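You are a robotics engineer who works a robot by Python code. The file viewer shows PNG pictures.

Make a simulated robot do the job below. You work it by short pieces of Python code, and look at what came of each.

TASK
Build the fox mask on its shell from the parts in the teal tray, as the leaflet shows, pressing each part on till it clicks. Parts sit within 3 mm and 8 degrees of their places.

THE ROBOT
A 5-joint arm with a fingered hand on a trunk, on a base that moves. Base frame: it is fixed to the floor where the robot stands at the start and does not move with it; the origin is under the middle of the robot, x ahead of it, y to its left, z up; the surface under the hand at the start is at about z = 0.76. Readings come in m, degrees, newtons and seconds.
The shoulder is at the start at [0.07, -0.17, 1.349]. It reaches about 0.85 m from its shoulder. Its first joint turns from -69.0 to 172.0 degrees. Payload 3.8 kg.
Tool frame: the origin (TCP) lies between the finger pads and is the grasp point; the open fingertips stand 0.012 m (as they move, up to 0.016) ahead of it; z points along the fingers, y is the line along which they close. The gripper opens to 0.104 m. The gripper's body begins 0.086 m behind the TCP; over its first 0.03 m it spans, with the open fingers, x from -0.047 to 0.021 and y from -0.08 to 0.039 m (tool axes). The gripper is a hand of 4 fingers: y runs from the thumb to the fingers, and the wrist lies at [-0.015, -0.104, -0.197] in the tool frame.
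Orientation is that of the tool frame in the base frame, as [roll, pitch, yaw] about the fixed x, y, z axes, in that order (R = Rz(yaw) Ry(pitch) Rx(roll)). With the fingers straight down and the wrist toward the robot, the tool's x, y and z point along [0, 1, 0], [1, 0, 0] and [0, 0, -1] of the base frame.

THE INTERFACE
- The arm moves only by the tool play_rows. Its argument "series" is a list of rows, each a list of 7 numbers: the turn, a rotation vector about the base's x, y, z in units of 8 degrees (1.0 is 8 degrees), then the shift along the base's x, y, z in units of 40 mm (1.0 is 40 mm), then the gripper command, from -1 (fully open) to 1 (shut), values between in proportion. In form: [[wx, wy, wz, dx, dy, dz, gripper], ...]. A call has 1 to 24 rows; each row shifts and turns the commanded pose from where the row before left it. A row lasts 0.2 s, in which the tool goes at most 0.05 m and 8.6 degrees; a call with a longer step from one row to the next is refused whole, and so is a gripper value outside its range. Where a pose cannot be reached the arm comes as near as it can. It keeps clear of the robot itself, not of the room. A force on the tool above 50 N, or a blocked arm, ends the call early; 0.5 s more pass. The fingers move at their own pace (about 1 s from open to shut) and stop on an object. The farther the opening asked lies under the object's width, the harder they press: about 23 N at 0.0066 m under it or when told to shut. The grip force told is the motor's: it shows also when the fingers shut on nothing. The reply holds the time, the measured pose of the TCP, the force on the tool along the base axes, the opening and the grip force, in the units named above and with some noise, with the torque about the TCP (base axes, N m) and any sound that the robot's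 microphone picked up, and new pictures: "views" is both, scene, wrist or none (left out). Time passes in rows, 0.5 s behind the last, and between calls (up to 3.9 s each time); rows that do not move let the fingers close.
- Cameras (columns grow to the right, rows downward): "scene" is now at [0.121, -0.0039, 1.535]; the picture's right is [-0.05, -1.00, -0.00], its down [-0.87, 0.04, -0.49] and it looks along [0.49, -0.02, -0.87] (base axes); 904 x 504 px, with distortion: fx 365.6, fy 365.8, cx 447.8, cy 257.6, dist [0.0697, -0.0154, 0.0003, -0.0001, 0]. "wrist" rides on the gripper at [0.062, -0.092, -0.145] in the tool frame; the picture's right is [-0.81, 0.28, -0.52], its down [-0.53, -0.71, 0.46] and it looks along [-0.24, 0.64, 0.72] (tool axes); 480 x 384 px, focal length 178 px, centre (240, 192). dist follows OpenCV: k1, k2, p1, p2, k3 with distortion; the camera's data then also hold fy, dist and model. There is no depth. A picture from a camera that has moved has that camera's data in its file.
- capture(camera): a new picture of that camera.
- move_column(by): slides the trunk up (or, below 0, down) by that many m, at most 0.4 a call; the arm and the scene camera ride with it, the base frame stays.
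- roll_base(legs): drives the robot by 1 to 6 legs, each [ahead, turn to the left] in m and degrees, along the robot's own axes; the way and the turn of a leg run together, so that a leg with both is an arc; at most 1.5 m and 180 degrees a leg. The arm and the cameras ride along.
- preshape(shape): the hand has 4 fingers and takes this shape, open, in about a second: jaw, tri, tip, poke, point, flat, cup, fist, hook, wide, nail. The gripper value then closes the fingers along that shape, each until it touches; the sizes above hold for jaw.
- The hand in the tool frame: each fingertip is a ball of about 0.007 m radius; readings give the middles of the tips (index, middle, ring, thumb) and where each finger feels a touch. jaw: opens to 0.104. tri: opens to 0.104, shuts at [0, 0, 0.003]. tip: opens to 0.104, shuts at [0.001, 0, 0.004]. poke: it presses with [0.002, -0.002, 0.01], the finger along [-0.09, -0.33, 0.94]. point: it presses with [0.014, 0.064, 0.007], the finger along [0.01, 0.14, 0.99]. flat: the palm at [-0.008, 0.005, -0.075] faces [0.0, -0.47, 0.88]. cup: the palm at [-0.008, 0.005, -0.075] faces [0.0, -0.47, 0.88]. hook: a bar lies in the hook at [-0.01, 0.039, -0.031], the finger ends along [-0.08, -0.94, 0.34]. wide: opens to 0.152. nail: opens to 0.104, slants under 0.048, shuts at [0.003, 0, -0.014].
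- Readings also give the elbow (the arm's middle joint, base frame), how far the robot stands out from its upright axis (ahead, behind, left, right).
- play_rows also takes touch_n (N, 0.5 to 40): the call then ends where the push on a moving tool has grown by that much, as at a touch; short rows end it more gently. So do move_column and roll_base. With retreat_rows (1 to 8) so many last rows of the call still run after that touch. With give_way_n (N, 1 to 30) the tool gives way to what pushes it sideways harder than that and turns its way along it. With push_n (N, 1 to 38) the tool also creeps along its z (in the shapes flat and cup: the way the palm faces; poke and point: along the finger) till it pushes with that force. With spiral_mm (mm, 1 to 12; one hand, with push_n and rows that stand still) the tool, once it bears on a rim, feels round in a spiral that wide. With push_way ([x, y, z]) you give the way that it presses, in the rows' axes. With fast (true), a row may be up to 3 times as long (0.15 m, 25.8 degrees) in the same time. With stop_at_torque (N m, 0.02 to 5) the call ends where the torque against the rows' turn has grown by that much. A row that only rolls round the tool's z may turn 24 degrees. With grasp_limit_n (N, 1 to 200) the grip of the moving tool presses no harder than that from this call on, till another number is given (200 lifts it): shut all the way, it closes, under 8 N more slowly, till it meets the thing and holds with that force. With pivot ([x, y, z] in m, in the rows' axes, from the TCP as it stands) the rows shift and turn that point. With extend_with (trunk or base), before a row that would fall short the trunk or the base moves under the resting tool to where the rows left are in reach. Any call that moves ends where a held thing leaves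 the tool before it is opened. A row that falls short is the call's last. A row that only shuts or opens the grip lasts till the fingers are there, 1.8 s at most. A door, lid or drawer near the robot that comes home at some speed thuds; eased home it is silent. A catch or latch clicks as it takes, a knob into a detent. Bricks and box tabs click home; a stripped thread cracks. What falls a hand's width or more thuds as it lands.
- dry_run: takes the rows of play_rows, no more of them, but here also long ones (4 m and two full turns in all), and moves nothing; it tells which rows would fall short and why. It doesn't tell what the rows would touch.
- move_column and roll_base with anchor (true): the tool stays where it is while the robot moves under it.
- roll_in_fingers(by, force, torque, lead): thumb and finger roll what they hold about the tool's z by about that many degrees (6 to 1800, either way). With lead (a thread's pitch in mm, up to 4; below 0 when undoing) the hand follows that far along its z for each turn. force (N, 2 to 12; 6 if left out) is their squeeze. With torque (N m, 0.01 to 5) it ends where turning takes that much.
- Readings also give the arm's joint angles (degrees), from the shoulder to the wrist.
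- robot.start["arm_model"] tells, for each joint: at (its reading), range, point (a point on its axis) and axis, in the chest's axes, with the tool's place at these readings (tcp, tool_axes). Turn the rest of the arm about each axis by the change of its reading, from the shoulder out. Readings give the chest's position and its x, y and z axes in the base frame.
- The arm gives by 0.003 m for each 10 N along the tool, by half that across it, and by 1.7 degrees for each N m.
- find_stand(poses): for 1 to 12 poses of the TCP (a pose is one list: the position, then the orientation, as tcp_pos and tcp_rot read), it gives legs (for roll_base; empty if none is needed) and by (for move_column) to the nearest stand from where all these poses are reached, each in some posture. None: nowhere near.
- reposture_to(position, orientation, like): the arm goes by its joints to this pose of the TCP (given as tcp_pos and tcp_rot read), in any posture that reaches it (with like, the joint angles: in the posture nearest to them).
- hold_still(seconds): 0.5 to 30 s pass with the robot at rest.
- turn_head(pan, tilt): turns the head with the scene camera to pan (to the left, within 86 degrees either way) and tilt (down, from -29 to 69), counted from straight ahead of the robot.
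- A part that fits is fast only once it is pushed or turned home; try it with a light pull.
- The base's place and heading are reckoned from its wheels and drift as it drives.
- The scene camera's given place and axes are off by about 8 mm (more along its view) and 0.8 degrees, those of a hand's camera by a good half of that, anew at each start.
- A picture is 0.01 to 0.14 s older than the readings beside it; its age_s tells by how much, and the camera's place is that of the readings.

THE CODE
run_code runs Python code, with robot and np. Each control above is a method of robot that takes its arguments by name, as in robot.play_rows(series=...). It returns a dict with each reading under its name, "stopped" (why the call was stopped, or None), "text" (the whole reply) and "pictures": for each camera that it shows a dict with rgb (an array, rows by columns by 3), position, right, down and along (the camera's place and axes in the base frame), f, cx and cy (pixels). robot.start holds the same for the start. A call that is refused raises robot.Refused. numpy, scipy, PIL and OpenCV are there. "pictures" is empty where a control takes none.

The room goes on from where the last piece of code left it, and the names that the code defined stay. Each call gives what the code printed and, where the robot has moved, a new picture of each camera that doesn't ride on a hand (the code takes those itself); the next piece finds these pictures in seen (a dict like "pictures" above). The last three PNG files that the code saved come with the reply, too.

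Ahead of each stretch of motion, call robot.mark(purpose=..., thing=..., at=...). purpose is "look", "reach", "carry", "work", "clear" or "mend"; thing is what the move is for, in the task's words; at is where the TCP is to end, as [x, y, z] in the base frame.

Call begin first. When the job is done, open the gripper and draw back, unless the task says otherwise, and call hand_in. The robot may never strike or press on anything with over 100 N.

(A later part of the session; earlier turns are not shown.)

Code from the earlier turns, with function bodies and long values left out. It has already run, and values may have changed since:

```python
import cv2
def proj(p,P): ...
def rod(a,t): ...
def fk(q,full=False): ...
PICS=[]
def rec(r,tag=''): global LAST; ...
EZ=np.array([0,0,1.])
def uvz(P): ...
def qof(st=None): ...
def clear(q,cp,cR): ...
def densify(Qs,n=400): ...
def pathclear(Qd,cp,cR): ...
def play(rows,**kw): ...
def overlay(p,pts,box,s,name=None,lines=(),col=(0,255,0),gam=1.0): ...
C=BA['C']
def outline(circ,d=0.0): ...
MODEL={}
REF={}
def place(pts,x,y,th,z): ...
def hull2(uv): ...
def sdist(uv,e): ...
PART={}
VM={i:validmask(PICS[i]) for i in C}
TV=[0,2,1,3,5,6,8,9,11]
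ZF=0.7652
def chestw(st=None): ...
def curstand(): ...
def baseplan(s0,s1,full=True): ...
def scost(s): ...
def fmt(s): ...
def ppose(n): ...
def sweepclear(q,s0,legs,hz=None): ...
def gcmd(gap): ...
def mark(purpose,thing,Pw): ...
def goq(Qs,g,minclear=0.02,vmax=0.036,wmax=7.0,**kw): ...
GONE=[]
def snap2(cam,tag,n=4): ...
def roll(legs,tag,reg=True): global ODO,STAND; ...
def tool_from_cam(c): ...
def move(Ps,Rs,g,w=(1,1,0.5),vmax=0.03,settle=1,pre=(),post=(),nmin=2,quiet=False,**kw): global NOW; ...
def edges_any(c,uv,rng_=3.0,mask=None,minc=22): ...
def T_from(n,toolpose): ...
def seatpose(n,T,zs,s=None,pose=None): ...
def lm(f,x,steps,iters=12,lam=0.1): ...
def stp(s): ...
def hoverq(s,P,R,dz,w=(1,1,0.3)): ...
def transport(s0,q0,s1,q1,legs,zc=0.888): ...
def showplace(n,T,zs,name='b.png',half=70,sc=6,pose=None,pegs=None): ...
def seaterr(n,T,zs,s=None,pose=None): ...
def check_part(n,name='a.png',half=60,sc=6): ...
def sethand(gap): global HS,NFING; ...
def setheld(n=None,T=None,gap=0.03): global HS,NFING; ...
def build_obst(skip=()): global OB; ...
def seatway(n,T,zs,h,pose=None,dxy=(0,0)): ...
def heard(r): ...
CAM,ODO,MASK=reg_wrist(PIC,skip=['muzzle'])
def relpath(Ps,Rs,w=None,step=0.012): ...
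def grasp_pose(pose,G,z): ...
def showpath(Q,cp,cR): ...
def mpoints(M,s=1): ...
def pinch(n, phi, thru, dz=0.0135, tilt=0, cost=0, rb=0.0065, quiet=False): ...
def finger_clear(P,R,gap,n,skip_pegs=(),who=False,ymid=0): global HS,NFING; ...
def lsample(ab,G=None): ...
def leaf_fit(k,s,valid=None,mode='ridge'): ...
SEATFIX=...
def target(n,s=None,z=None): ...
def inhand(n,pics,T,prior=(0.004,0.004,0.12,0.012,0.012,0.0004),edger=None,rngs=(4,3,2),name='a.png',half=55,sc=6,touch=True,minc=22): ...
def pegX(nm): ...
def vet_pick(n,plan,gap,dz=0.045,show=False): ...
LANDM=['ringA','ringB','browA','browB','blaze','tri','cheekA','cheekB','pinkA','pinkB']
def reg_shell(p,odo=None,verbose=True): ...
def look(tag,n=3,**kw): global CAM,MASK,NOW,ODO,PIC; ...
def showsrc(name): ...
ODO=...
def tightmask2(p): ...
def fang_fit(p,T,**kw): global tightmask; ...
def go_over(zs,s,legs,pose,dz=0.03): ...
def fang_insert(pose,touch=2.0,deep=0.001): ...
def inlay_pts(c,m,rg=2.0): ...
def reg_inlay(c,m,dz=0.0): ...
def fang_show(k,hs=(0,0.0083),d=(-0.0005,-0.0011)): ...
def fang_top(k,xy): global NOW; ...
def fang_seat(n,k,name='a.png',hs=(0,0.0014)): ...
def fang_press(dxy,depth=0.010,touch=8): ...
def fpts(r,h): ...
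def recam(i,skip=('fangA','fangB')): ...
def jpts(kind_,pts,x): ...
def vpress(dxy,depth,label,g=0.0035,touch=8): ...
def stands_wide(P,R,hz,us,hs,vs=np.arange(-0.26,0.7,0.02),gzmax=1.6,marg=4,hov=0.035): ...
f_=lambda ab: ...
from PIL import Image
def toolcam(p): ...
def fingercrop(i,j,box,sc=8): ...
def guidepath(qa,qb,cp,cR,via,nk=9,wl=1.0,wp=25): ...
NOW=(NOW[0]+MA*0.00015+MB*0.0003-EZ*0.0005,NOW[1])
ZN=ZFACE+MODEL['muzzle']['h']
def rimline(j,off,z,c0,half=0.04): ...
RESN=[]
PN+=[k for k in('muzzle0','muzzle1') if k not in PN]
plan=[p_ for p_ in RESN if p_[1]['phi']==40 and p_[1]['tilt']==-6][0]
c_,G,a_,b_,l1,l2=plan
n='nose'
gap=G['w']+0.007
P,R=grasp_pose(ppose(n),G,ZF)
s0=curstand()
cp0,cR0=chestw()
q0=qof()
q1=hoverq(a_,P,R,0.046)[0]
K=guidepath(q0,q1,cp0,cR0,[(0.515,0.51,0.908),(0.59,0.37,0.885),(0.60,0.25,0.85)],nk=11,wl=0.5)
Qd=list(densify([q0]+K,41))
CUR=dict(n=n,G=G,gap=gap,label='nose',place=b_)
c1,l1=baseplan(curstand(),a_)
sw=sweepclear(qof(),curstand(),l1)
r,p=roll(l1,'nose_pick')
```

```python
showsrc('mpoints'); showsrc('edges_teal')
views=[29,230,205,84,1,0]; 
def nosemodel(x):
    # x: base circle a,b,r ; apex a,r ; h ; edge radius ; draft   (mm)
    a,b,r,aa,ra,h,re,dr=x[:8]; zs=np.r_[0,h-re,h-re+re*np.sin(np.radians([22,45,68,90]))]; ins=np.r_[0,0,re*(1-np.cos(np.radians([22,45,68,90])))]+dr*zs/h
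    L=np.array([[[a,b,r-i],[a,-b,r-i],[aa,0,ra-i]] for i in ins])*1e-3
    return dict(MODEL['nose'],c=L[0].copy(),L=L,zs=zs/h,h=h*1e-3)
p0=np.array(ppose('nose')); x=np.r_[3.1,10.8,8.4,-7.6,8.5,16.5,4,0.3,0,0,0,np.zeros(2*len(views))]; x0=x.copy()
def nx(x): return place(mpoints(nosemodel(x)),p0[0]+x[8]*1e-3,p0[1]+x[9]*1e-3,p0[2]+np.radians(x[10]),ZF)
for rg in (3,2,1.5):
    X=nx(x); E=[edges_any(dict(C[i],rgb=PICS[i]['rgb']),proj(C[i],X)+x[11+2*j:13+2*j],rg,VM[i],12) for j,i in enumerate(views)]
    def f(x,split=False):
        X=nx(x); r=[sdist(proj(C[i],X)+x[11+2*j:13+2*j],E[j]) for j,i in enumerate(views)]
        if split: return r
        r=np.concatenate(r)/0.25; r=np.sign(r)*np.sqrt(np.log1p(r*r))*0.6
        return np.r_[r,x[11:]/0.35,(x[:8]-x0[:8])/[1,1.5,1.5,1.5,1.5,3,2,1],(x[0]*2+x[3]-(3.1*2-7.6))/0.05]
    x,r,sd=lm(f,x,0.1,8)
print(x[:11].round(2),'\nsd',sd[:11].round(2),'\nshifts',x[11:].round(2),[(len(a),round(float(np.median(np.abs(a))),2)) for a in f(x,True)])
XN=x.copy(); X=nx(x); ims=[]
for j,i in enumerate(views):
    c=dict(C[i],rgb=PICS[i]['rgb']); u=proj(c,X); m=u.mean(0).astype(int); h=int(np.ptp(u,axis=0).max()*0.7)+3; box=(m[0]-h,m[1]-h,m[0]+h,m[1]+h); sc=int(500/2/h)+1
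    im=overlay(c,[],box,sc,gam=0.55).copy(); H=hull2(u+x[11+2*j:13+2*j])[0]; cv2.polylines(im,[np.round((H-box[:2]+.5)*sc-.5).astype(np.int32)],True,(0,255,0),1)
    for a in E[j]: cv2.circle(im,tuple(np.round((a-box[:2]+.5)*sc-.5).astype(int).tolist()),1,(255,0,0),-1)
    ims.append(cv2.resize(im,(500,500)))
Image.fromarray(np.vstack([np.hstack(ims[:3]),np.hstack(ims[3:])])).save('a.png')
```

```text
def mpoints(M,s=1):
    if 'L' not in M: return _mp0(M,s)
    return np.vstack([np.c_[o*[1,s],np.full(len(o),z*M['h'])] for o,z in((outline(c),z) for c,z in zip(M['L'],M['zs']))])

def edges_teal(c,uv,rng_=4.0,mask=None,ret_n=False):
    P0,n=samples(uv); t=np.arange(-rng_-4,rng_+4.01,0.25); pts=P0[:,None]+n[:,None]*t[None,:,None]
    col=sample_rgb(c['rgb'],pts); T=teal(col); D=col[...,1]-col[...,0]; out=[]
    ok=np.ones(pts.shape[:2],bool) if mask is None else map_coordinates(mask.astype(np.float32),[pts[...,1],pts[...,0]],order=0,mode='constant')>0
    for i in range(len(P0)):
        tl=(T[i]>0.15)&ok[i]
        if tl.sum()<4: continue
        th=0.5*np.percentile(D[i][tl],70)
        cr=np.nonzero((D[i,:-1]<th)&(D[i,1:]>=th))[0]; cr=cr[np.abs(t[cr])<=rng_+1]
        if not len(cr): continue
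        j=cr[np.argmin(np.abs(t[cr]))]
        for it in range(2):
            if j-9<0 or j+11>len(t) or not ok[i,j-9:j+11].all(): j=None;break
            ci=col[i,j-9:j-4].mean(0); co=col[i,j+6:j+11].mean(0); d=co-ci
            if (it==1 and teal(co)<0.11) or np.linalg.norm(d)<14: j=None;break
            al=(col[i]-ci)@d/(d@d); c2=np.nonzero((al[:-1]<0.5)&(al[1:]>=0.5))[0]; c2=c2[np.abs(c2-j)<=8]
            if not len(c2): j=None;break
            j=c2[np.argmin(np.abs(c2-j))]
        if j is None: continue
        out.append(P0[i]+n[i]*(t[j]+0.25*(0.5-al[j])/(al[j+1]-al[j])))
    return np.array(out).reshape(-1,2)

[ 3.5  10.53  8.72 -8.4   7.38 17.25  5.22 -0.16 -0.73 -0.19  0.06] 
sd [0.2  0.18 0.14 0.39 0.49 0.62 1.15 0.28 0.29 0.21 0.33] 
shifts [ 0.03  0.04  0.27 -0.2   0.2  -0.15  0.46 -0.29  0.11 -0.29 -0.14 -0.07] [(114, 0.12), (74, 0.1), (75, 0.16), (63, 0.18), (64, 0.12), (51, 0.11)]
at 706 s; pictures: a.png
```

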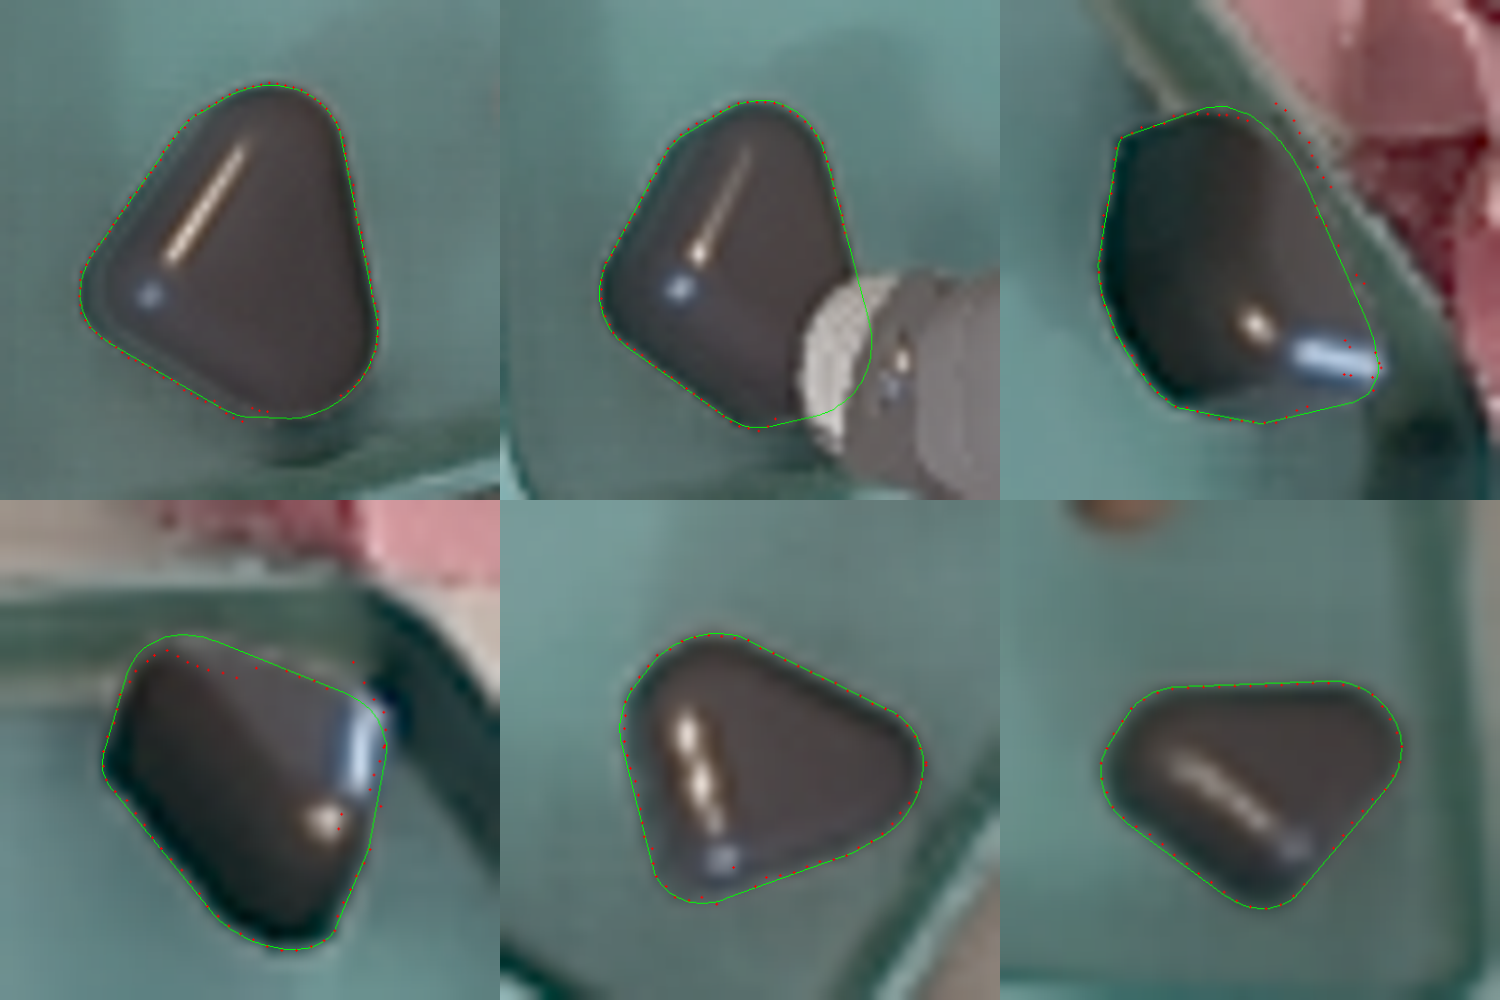

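```python
MODEL_NOSE_OLD=MODEL['nose']; MODEL['nose']=nosemodel(XN); PART['nose'].update(x=p0[0]+XN[8]*1e-3,y=p0[1]+XN[9]*1e-3,th=p0[2]+np.radians(XN[10]))
for mode in('ridge','edge'):
    try: xn=leaf_fit('nose',1,mode=mode); xm=leaf_fit('muzzle',1,mode=mode)
    except Exception as e: print(e)
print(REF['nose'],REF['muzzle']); showsrc('lsample')
aa,bb=np.meshgrid(np.arange(-0.02,-0.1,-0.0001),np.arange(0.055,-0.055,-0.0001),indexing='ij'); v=lsample(np.stack([aa,bb],-1)); v=(255*np.clip(v/np.percentile(v,99),0,1)).astype(np.uint8); im=np.dstack([v]*3).copy()
for k in('nose','muzzle'):
    O=outline(MODEL[k]['c'])+REF[k]; cv2.polylines(im,[np.round(np.c_[(0.055-O[:,1])*1e4,(-0.02-O[:,0])*1e4]).astype(np.int32)],True,(0,255,0),1)
Image.fromarray(im).save('b.png')
look('nose_hover2',6); check_part('nose',half=50,sc=9)
```

```text
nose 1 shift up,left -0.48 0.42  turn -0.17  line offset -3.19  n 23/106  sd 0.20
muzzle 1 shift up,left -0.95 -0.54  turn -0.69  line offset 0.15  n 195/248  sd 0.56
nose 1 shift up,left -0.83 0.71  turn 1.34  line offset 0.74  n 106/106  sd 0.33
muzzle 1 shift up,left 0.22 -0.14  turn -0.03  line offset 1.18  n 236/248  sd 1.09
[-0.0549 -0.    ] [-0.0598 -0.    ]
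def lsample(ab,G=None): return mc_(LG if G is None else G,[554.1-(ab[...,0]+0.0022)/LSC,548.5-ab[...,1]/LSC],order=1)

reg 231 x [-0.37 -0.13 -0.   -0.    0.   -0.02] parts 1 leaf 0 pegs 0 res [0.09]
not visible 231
at 706 s; pictures: b.png, a.png
```

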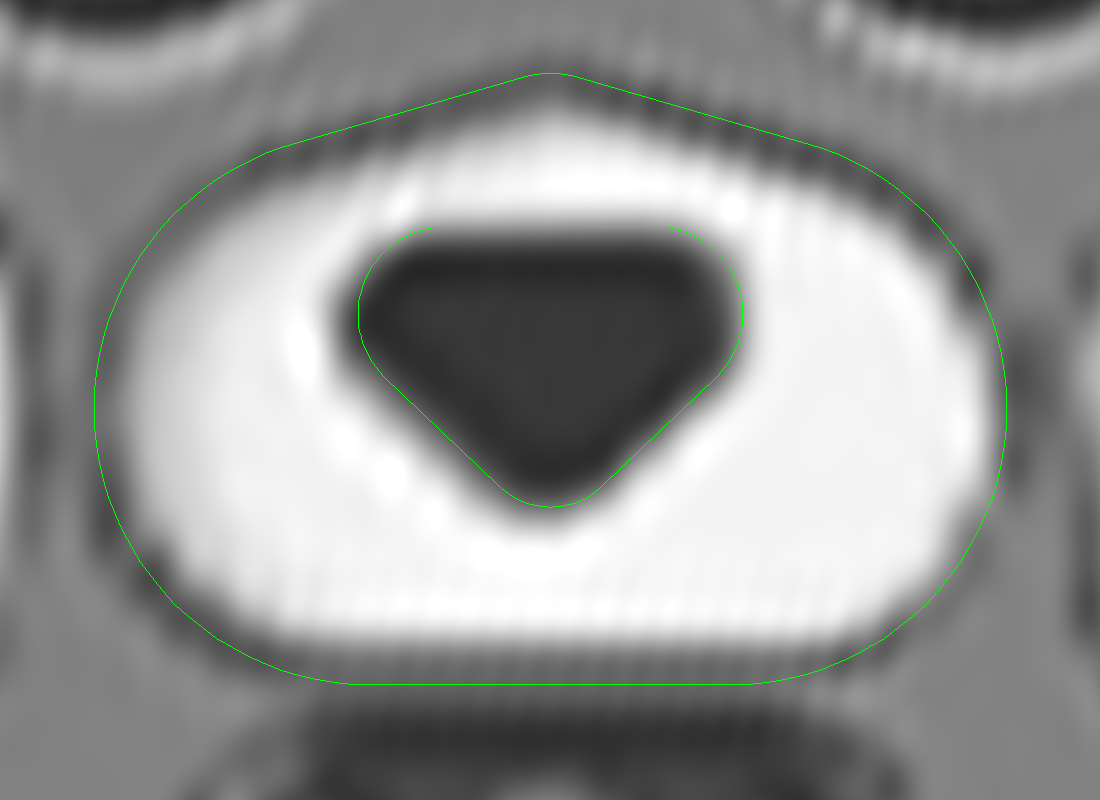

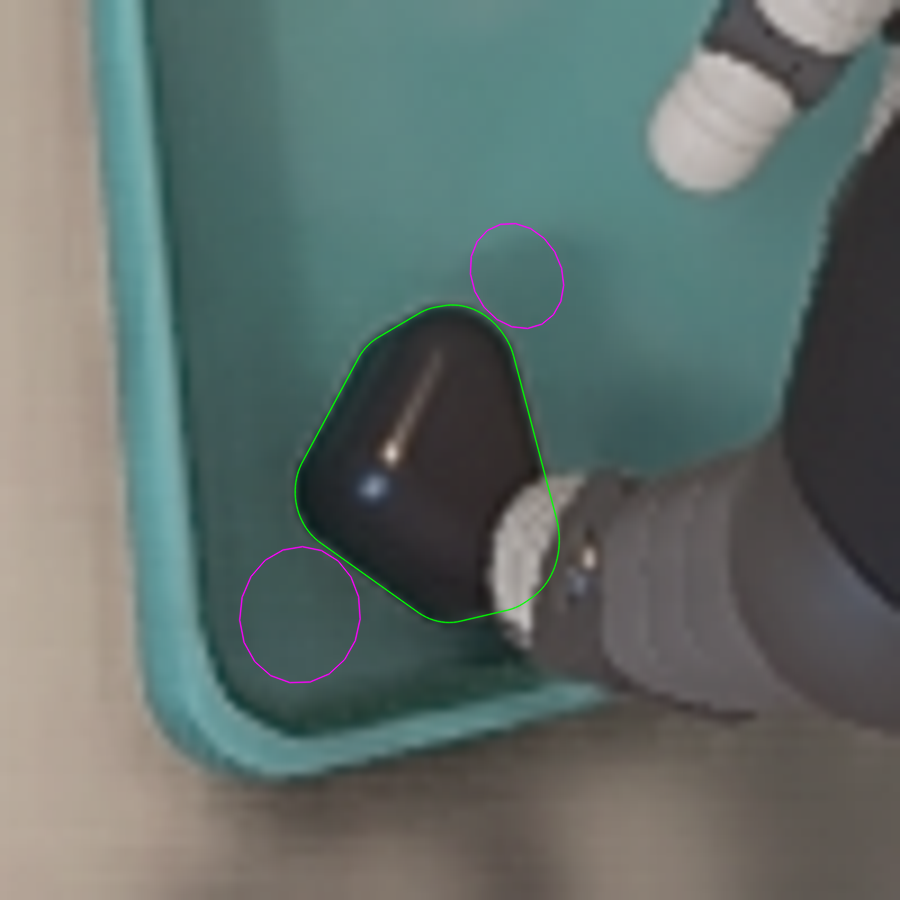

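```python
SEATFIX['nose']=(-0.0018,0.0,0.0)
G=pinch('nose',40,(-0.00245,0.00525),dz=0.013,tilt=-6); CUR['G']=G; g=gcmd(CUR['gap']); P,R=grasp_pose(ppose(n),G,ZF)
f_=np.array(LAST['fingertips']); print('tips',(f_[[0,3]]*1e3).round(1).tolist(),'gap',CUR['gap'],finger_clear(P,R,0.038,'nose',who=True))
Qs,e,cp,cR=relpath([P+[0,0,0.022],P],[R,R]); print(e.round(2),np.degrees(Qs[-1]).round())
mark('reach','nose',P)
r=move([P+[0,0,0.024],P],[R,R],g,vmax=0.006,settle=1,touch_n=1.5); print(r.get('touch'))
look('nose_around',5,skip=[]); print('now-plan mm',(R.T@(NOW[0]-P)*1e3).round(1),'height',((np.array([NOW[0][2],r['tcp_pos'][2]])-ZF)*1e3).round(1),[r['fingertips'][j] for j in(0,3)]); check_part(n,half=50,sc=9)
```

```text
nose phi 40 width 32.0 contact angles [-2.  2.] centroid off the line -6.0
tips [[0.0, 27.2, 4.4], [0.0, -27.2, 2.2]] gap 0.03904361351963447 (np.float64(0.001724879544409556), 'rim', 2)
[0.03 0.21 0.37] [-41.  40.  58.  16.  44.]
move res [0.03 0.21 0.37] reading-plan mm [-0.8 -0.2 -1.1] F [0.0, 1.0, -0.8] gap 0.0374 0.1 |  {"joints allow a turn about the tool's z of": [0.0, 0.0]}
None
reg 232 x [ 0.24  0.23  0.02 -0.01  0.03 -0.15] parts 0 leaf 2 pegs 0 res [0.08]
now-plan mm [-0.2  0.9 -0.6] height [13.7 11.9] [[0.0, 0.0272, 0.0044], [0.0, -0.0272, 0.0022]]
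not visible 232
at 709 s; pictures: scene, a.png
```

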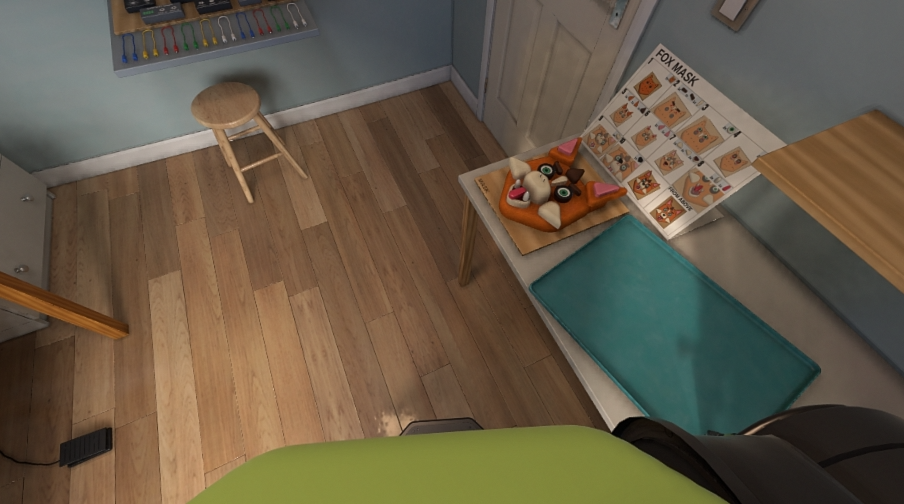

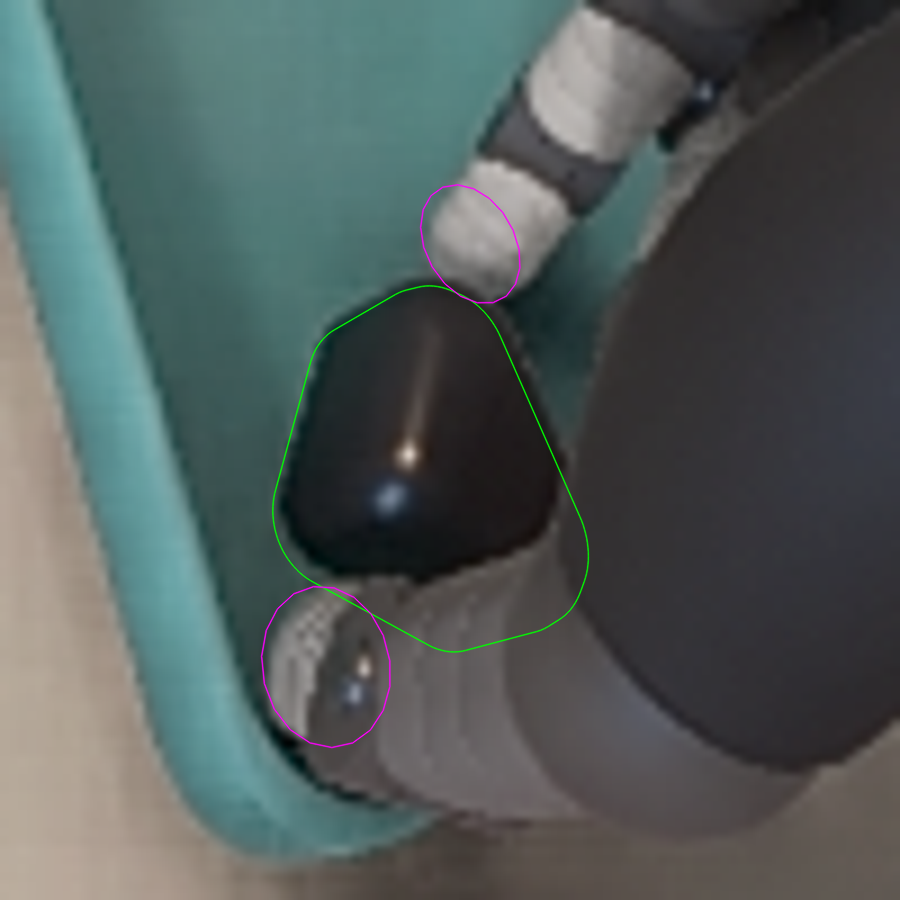

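```python
pa=PIC
T0=T_from(n,(np.r_[NOW[0][:2],ZF+0.0127],NOW[1])); T1=inhand(n,[pa],T0,prior=(0.0015,0.0015,0.02,0.003,0.003,0.0008),touch=False,half=45,sc=9)
cc=np.array([[0.0035,0.0105,0.009],[-0.0084,0,0.009]])@T1[0].T+T1[1]; print('corner and tip circle centres in tool mm',(cc*1e3).round(1))
```

```text
inhand d [-0.04  1.08  0.31  0.    0.   -0.11] sd [0.28 0.44 0.82 0.17 0.17 0.58] n [59] res [0.1] touch None pegs 0
corner and tip circle centres in tool mm [[ 1.2  7.5  3.7]
 [ 0.8 -8.4  3.8]]
at 709 s; pictures: a.png
```

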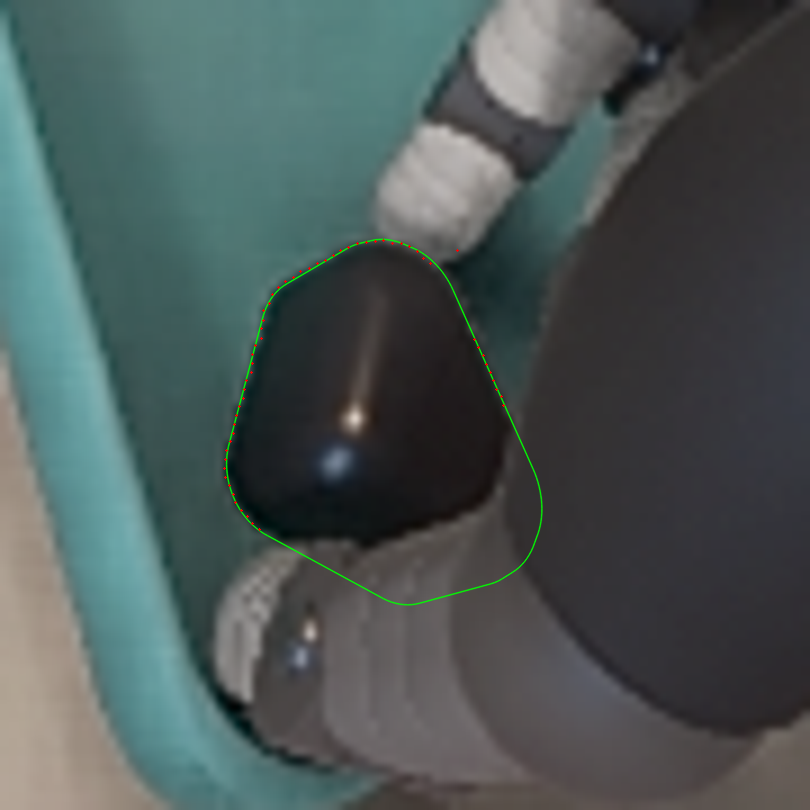

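```python
r=play([[0]*6+[1.0]]*2,grasp_limit_n=6); print('grip',r['finger_gap'],r['gripper_force'],r['ft_force'],r.get('touch'),[r['fingertips'][j] for j in(0,3)],r['stopped'] or '')
gap0=r['finger_gap']; p1=snap2('wrist','nose_grip',5); p1['moved']=(n,)
Tg=inhand(n,[p1],T1,prior=(0.002,0.002,0.08,0.004,0.004,0.0002),touch=False,half=45,sc=9,name=None); print((Tg[1]*1e3).round(1))
assert 0.026<gap0<0.035 and r.get('touch') and r['touch'][0] and r['touch'][3]
GONE.append(n); mark('carry','nose',grasp_pose(target(n),G,ZN)[0])
r=move([NOW[0]+[0,0,0.035]],[NOW[1]],1.0,vmax=0.009,settle=1,w=(1,1,0.3)); print(r['finger_gap'],r.get('touch'),heard(r)); look(n+'_lift',5)
TH_=inhand(n,[p1,PIC],Tg,prior=(0.002,0.002,0.06,0.008,0.02,0.0003),touch=False,half=45,sc=9); print('part in tool mm',(TH_[1]*1e3).round(1))
```

```text
grip 0.0288 6.2 [0.0, -0.2, 0.6] [[0.0021, 0.0156, 0.004], None, None, [0.0014, -0.0169, 0.0035]] [[-0.0004, 0.0199, 0.0038], [-0.0001, -0.024, 0.0032]] 
inhand d [-0.8  -1.53  2.25  0.01  0.01 -0.04] sd [0.13 0.22 1.06 0.23 0.23 0.2 ] n [57] res [0.1] touch None pegs 0
[-3.  -3.3 13.2]
move res [0.11 1.41 6.97] reading-plan mm [ 0.   0.2 -1.7] F [0.5, 0.2, 0.3] gap 0.0287 6.1 |  {'touch': [[0.0014, 0.0157, 0.004], None, None, [0.0005, -0.0166, 0.0023]], "joints allow a turn about the tool's z of": [0.0, 0.0]}
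0.0287 [[0.0014, 0.0157, 0.004], None, None, [0.0005, -0.0166, 0.0023]] 
reg 234 x [0. 0. 0. 0. 0. 0.] parts 0 leaf 0 pegs 0 res []
inhand d [0.37 0.2  0.65 0.04 0.09 0.03] sd [0.19 0.28 1.32 0.45 1.03 0.29] n [57, 65] res [0.32, 0.26] touch None pegs 0
part in tool mm [-3.4 -3.1 13.2]
at 712 s; pictures: scene, a.png
```

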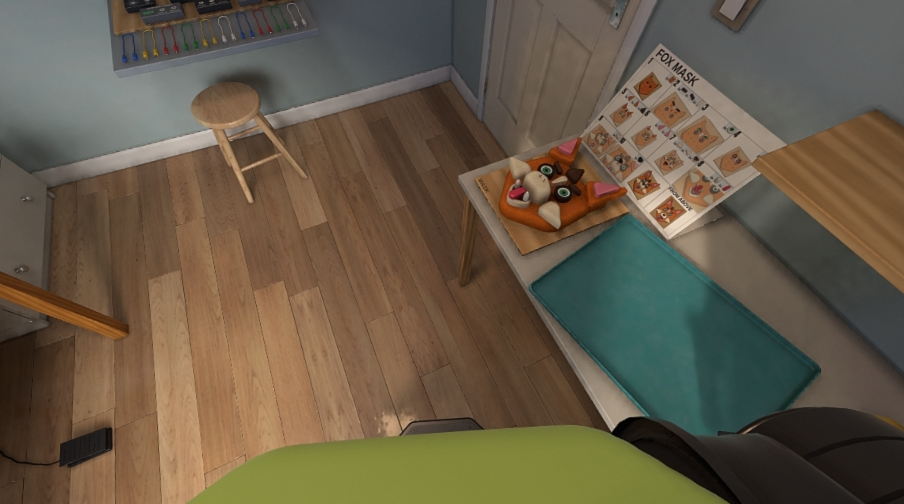

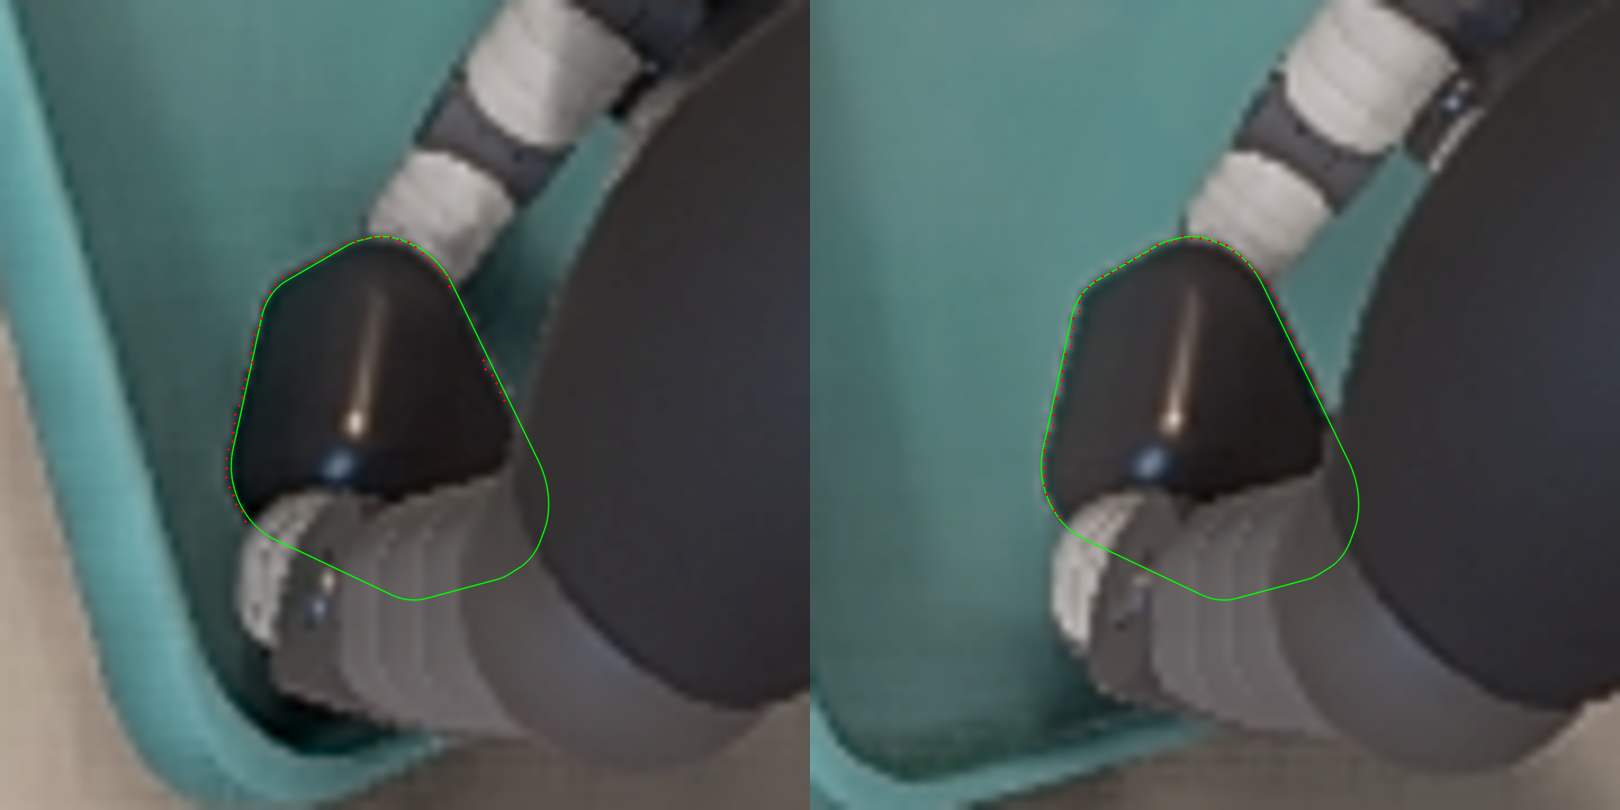

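```python
TH_=inhand(n,[PIC],Tg,prior=(0.002,0.002,0.04,0.008,0.02,0.0003),touch=False,half=45,sc=9,name=None); print((TH_[1]*1e3).round(1)); NLIFT=PIC['id']
build_obst(); setheld(n,TH_,0.029); P,R=seatpose(n,TH_,ZN); s0=curstand(); q0=qof(); cp0,cR0=chestw()
SB_=stands_wide(P,R,s0['hz'],np.arange(-0.11,-0.01,0.01),np.arange(52,90,1.5),gzmax=1.3); L_=[]
for b in SB_:
    c2,l2=baseplan(s0,b); L_.append((c2+scost(b),b,l2))
L_.sort(key=lambda a:a[0])
for c,b,l2 in L_[:6]:
    qh,e1,d=hoverq(b,P,R,0.035); print(round(c,2),fmt(b),np.round(l2,2).tolist(),'| hover',np.degrees(qh).round(),e1.round(1),sweepclear(qh,s0,l2))
```

```text
inhand d [0.7  0.4  0.26 0.1  0.09 0.1 ] sd [0.17 0.27 0.99 0.45 1.   0.29] n [65] res [0.16] touch None pegs 0
[-3.7 -2.9 13.2]
0.4 u -0.060 v 0.096 h 73 hz 1.44 gz 0.76 gxy 0.98 q [ 16.  32.  53. -50.  47.] [[0.12, 21.89]] | hover [ 15.  34.  63. -60.  51.] [-0.3 -0.7 -3.3] {'table': 0.118, 'shell': 0.075, 'parts': 0.027, 'shelf': 0.063, 'leaf': 0.164, 'wall': 0.31}
0.4 u -0.060 v 0.080 h 74 hz 1.44 gz 0.79 gxy 0.98 q [ 19.  33.  49. -49.  47.] [[0.1, 23.39]] | hover [ 17.  34.  59. -58.  51.] [-0.3 -0.7 -3.4] {'table': 0.118, 'shell': 0.075, 'parts': 0.027, 'shelf': 0.052, 'leaf': 0.154, 'wall': 0.297}
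0.42 u -0.050 v 0.126 h 72 hz 1.44 gz 0.75 gxy 1.00 q [ 10.  32.  63. -54.  50.] [[0.15, 20.39]] | hover [  9.  34.  71. -63.  53.] [-0.3 -0.8 -3.2] {'table': 0.118, 'shell': 0.075, 'parts': 0.027, 'shelf': 0.087, 'leaf': 0.186, 'wall': 0.337}
0.45 u -0.040 v 0.163 h 70 hz 1.44 gz 0.77 gxy 1.03 q [  3.  32.  73. -57.  52.] [[0.19, 18.89]] | hover [  2.  34.  80. -65.  55.] [-0.3 -0.9 -3.3] {'table': 0.118, 'shell': 0.075, 'parts': 0.027, 'shelf': 0.113, 'leaf': 0.209, 'wall': 0.365}
0.47 u -0.070 v 0.060 h 76 hz 1.44 gz 0.88 gxy 1.05 q [ 25.  33.  39. -44.  45.] [[0.08, 24.89]] | hover [ 21.  35.  51. -55.  50.] [-0.4 -0.7 -3.6] {'table': 0.118, 'shell': 0.075, 'parts': 0.027, 'shelf': 0.033, 'leaf': 0.136, 'wall': 0.272}
0.49 u -0.060 v 0.113 h 72 hz 1.44 gz 0.74 gxy 0.99 q [ 14.  32.  58. -52.  47.] [[0.04, 12.01], [0.09, 8.38]] | hover [ 13.  34.  66. -61.  51.] [-0.3 -0.7 -3.2] {'table': 0.118, 'shell': 0.075, 'parts': 0.027, 'shelf': 0.074, 'leaf': 0.177, 'wall': 0.323}
at 712 s; pictures: none, as the robot has not moved
```

```python
c,b_,l2=L_[2]; CUR['place']=b_; qh=hoverq(b_,P,R,0.032)[0]; Ua=uvz(NOW[0]); Ub=uvz(cR0@fk(qh)[0]+cp0); print(Ua,Ub)
K=guidepath(q0,qh,cp0,cR0,[tuple(Ua+(Ub-Ua)*[0.2,0.2,0.35]+[0.04,0,0]),tuple(Ua+(Ub-Ua)*[0.6,0.6,0.8]+[0.05,0,0])],nk=8,wl=0.6)
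print(np.degrees(K).round()); Qd=list(densify([q0]+K,33)); showpath(Qd,cp0,cR0); cl=pathclear(Qd,cp0,cR0); sw=sweepclear(qh,s0,l2); print(cl,sw)
assert cl['shelf']>0.05 and cl['parts']>0.02 and sw['parts']>0.02
mark('carry','nose',P)
r=goq(K,1.0,minclear=0.012,vmax=0.036); print(r['finger_gap'],r.get('touch'),heard(r)); assert not r['stopped'] and r['finger_gap']>0.025
c2,l2=baseplan(curstand(),b_); r,p=roll(l2,'nose_place'); assert not r['stopped']; print(r['finger_gap'],r.get('touch'))
look('nose_over',6,parts=False); showplace(n,TH_,ZN,half=60,sc=10,name='a.png'); seaterr(n,TH_,ZN)
Image.fromarray(PIC['rgb']).resize((1200,960),Image.LANCZOS).save('b.png')
```

```text
[ 0.4518 -0.1063  0.8125] [0.5703 0.2387 0.908 ]
[[-47.  50.  70.   9.  52.]
 [-45.  53.  73.   2.  58.]
 [-42.  54.  76.  -7.  62.]
 [-37.  54.  79. -16.  64.]
 [-30.  52.  81. -25.  65.]
 [-22.  48.  81. -35.  64.]
 [-12.  44.  80. -44.  61.]
 [ -2.  39.  76. -53.  57.]
 [  9.  34.  71. -62.  53.]]
    [ 0.451 -0.107  0.813] lean 5 {'table': 20}
    [ 0.49  -0.067  0.832] lean 6 {'table': 39}
    [ 0.525 -0.022  0.852] lean 8 {}
    [0.552 0.027 0.869] lean 10 {}
    [0.568 0.075 0.883] lean 11 {}
    [0.577 0.121 0.892] lean 11 {}
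    [0.58  0.163 0.899] lean 10 {}
    [0.578 0.202 0.904] lean 8 {}
    [0.57  0.239 0.908] lean 6 {}
    [0.57  0.239 0.908] lean 6 {}
{'table': 0.02, 'shell': 0.231, 'parts': 0.226, 'shelf': 0.088, 'leaf': 0.193, 'wall': 0.337} {'table': 0.115, 'shell': 0.072, 'parts': 0.024, 'shelf': 0.088, 'leaf': 0.184, 'wall': 0.337}
err mm [-1.7 -0.1  1.5] deg [-0.01  0.01  0.2 ] dq [-0.6  0.1  1.1 -0.4  0.2] rows 13 
0.0287 [[0.0008, 0.0156, 0.0039], None, None, [0.0009, -0.0173, 0.0026]] 
scene reg n 101 e 0.06 shift mm -2.7 -1.2 deg -0.33 | stand u -0.051 v 0.122 h 71.5
0.0287 [[0.0006, 0.0149, 0.004], None, None, [0.0015, -0.0176, 0.0026]]
reg 236 x [-0.54  0.6   0.17 -0.02 -0.05  0.44] parts 0 leaf 14 pegs 0 res [0.05]
shell reg 236 x [ 0.3   0.43 -0.04 -0.   -0.03  0.78] ['ringB', 'browA', 'cheekA', 'cheekB', 'pinkB'] leaf 14 pegs 0 res [0.22, 0.06]
seat error mm (up,left,z) [-2.82 -5.39 34.18] deg (about up,left,z) [-0.1 -0.9 -2.8]
at 716 s; pictures: scene, a.png, b.png
```

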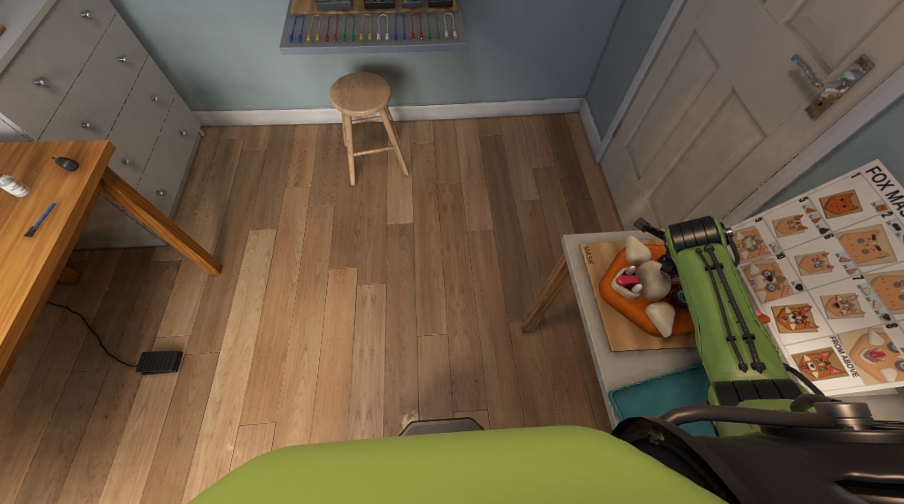

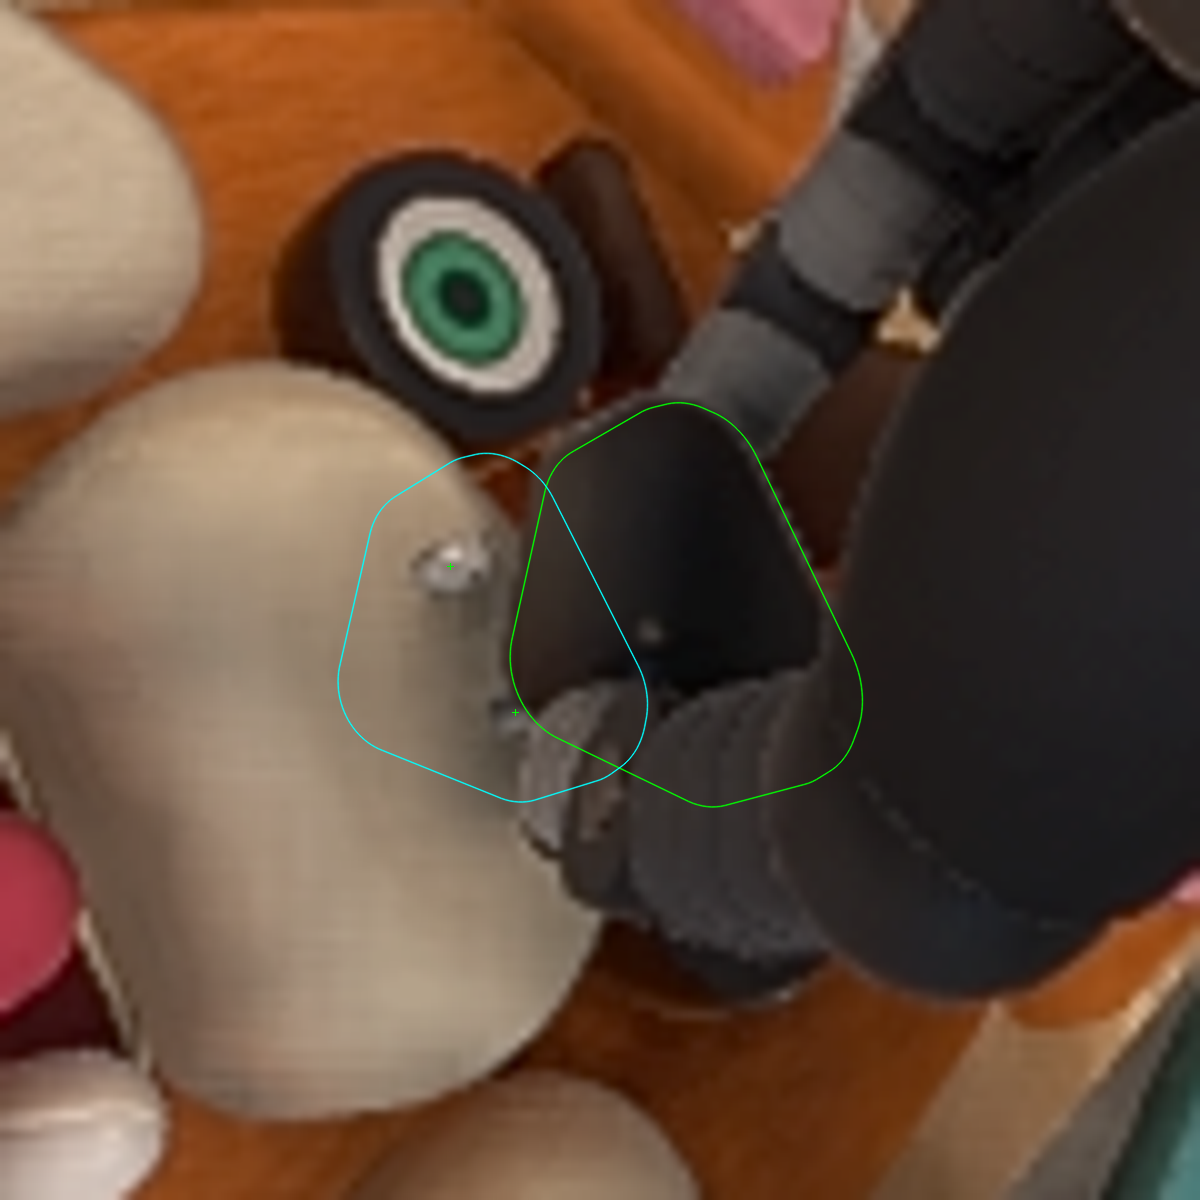

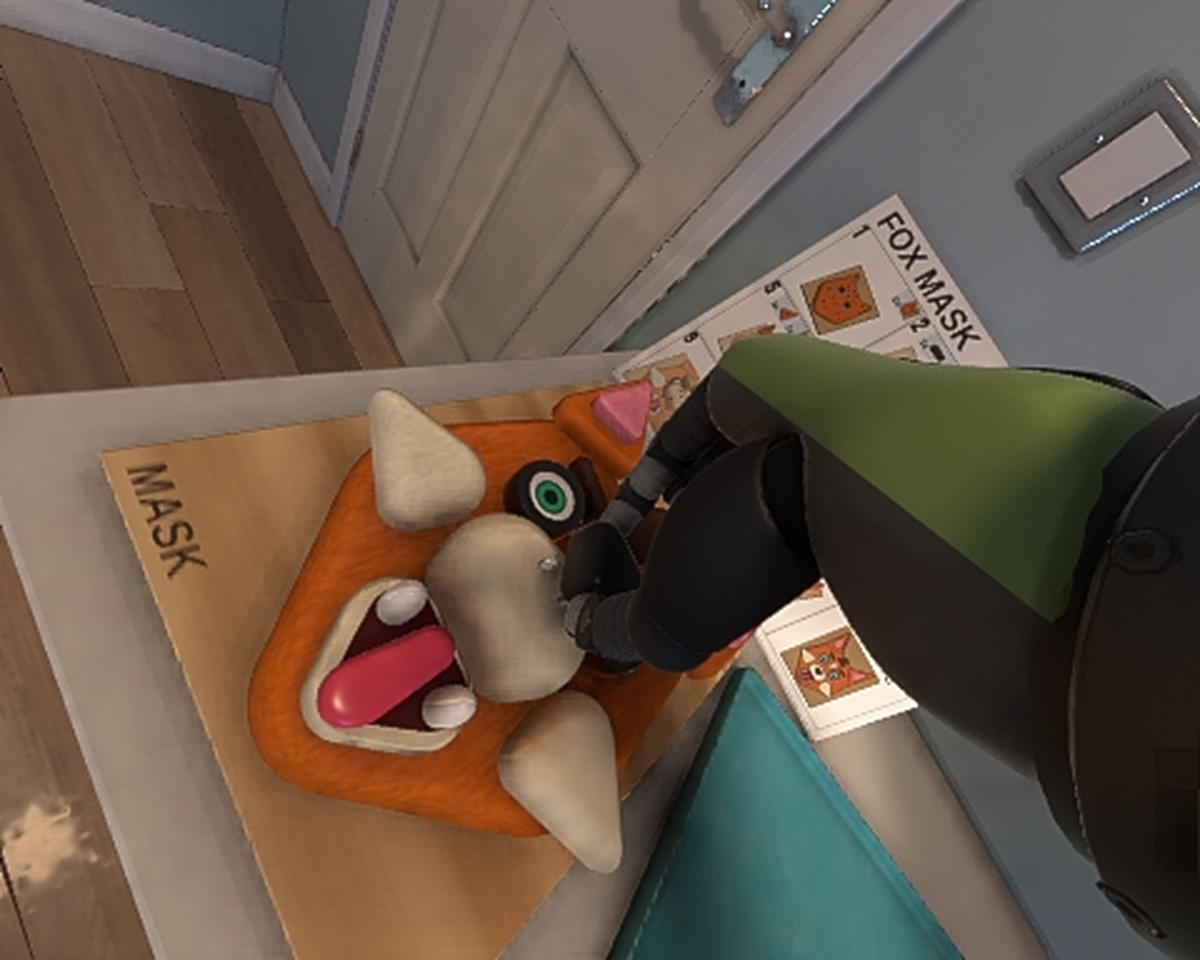

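```python
T2=inhand(n,[PIC],TH_,prior=(0.001,0.001,0.03,0.008,0.02,0.0003),touch=False,half=45,sc=9,name='a.png'); print(((T2[1]-TH_[1])*1e3).round(1))
if 'muzzle' not in LANDM: LANDM.append('muzzle')
c_,o_,m_=reg_shell(PIC,ODO); print('pegs px shift with the muzzle as landmark',(proj(c_,np.array([pegX('muzzle0'),pegX('muzzle1')]))-proj(CAM,np.array([pegX('muzzle0'),pegX('muzzle1')]))).round(2),((tool_from_cam(c_)[0]-NOW[0])*1e3).round(2))
print('pegs in nose frame at the seat',[(rod(EZ,-target('nose')[2])@(pegX(k)-np.r_[target('nose')[:2],ZN])*1e3).round(1) for k in('muzzle0','muzzle1')])
W=[seatway(n,TH_,ZN,h) for h in(0.024,0.0125)]
Qs,e,cp,cR=relpath([w[0] for w in W]+[seatway(n,TH_,ZN,0)[0]],[W[0][1]]*3); print(np.degrees(Qs[-1]).round(),e.round(2))
```

```text
inhand d [-1.22 -0.2   2.29 -0.12  0.32 -0.14] sd [0.2  0.29 1.01 0.45 1.07 0.29] n [55] res [0.24] touch None pegs 0
[ 1.2 -0.   0. ]
shell reg 236 x [-0.04  0.08 -0.01 -0.   -0.02  0.89] ['ringB', 'browA', 'cheekA', 'cheekB', 'pinkB', 'muzzle'] leaf 14 pegs 0 res [0.25, 0.06]
pegs px shift with the muzzle as landmark [[0.04 0.03]
 [0.04 0.04]] [-0.07  0.08  0.09]
pegs in nose frame at the seat [array([ 1.2, -8.9,  4.4]), array([1.9, 9. , 4.5])]
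[ 11.  32.  61. -53.  49.] [0.04 0.1  0.15]
at 716 s; pictures: a.png
```

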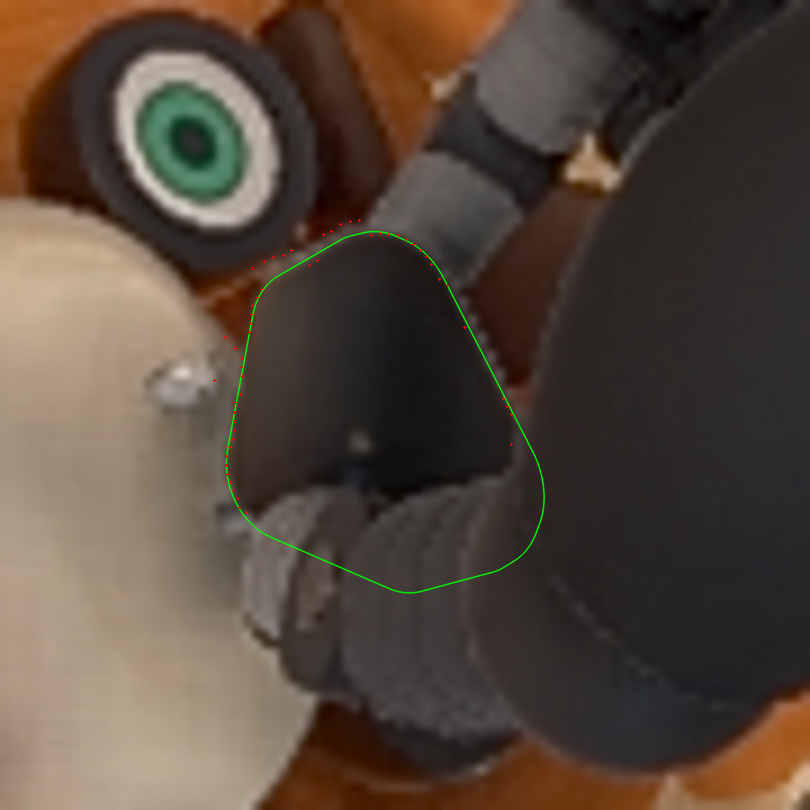

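```python
SEATFIX['nose']=(-0.0018,0.0,-0.7); TH_=(TH_[0],TH_[1]+np.array([0.0003,0,0]))
W=[seatway(n,TH_,ZN,h) for h in(0.022,0.0125)]
r=move([w[0] for w in W],[w[1] for w in W],1.0,vmax=0.006,touch_n=2,settle=1); seaterr(n,TH_,ZN)
look('nose_near',6,parts=False); showplace(n,TH_,ZN,half=60,sc=10,name='a.png'); seaterr(n,TH_,ZN)
```

```text
move res [-0.07 -0.19 -0.29] reading-plan mm [ 0.6  3.1 -1.8] F [0.0, -1.0, 0.0] gap 0.0287 5.9 |  {'touch': [[0.0008, 0.0148, 0.0044], None, None, [0.0015, -0.0167, 0.0033]], "joints allow a turn about the tool's z of": [0.0, 0.0]}
seat error mm (up,left,z) [-0.   0.  12.5] deg (about up,left,z) [-0.  -0.2 -0.3]
reg 237 x [ 0.9  -1.44 -0.14  0.01  0.03 -0.22] parts 0 leaf 14 pegs 0 res [0.03]
shell reg 237 x [ 0.02 -0.35  0.06  0.03  0.03 -0.13] ['ringB', 'cheekA', 'cheekB', 'pinkA', 'pinkB', 'muzzle'] leaf 14 pegs 0 res [0.25, 0.04]
seat error mm (up,left,z) [-0.28  2.08 11.61] deg (about up,left,z) [-0.3 -0.2 -0.2]
at 718 s; pictures: scene, a.png
```

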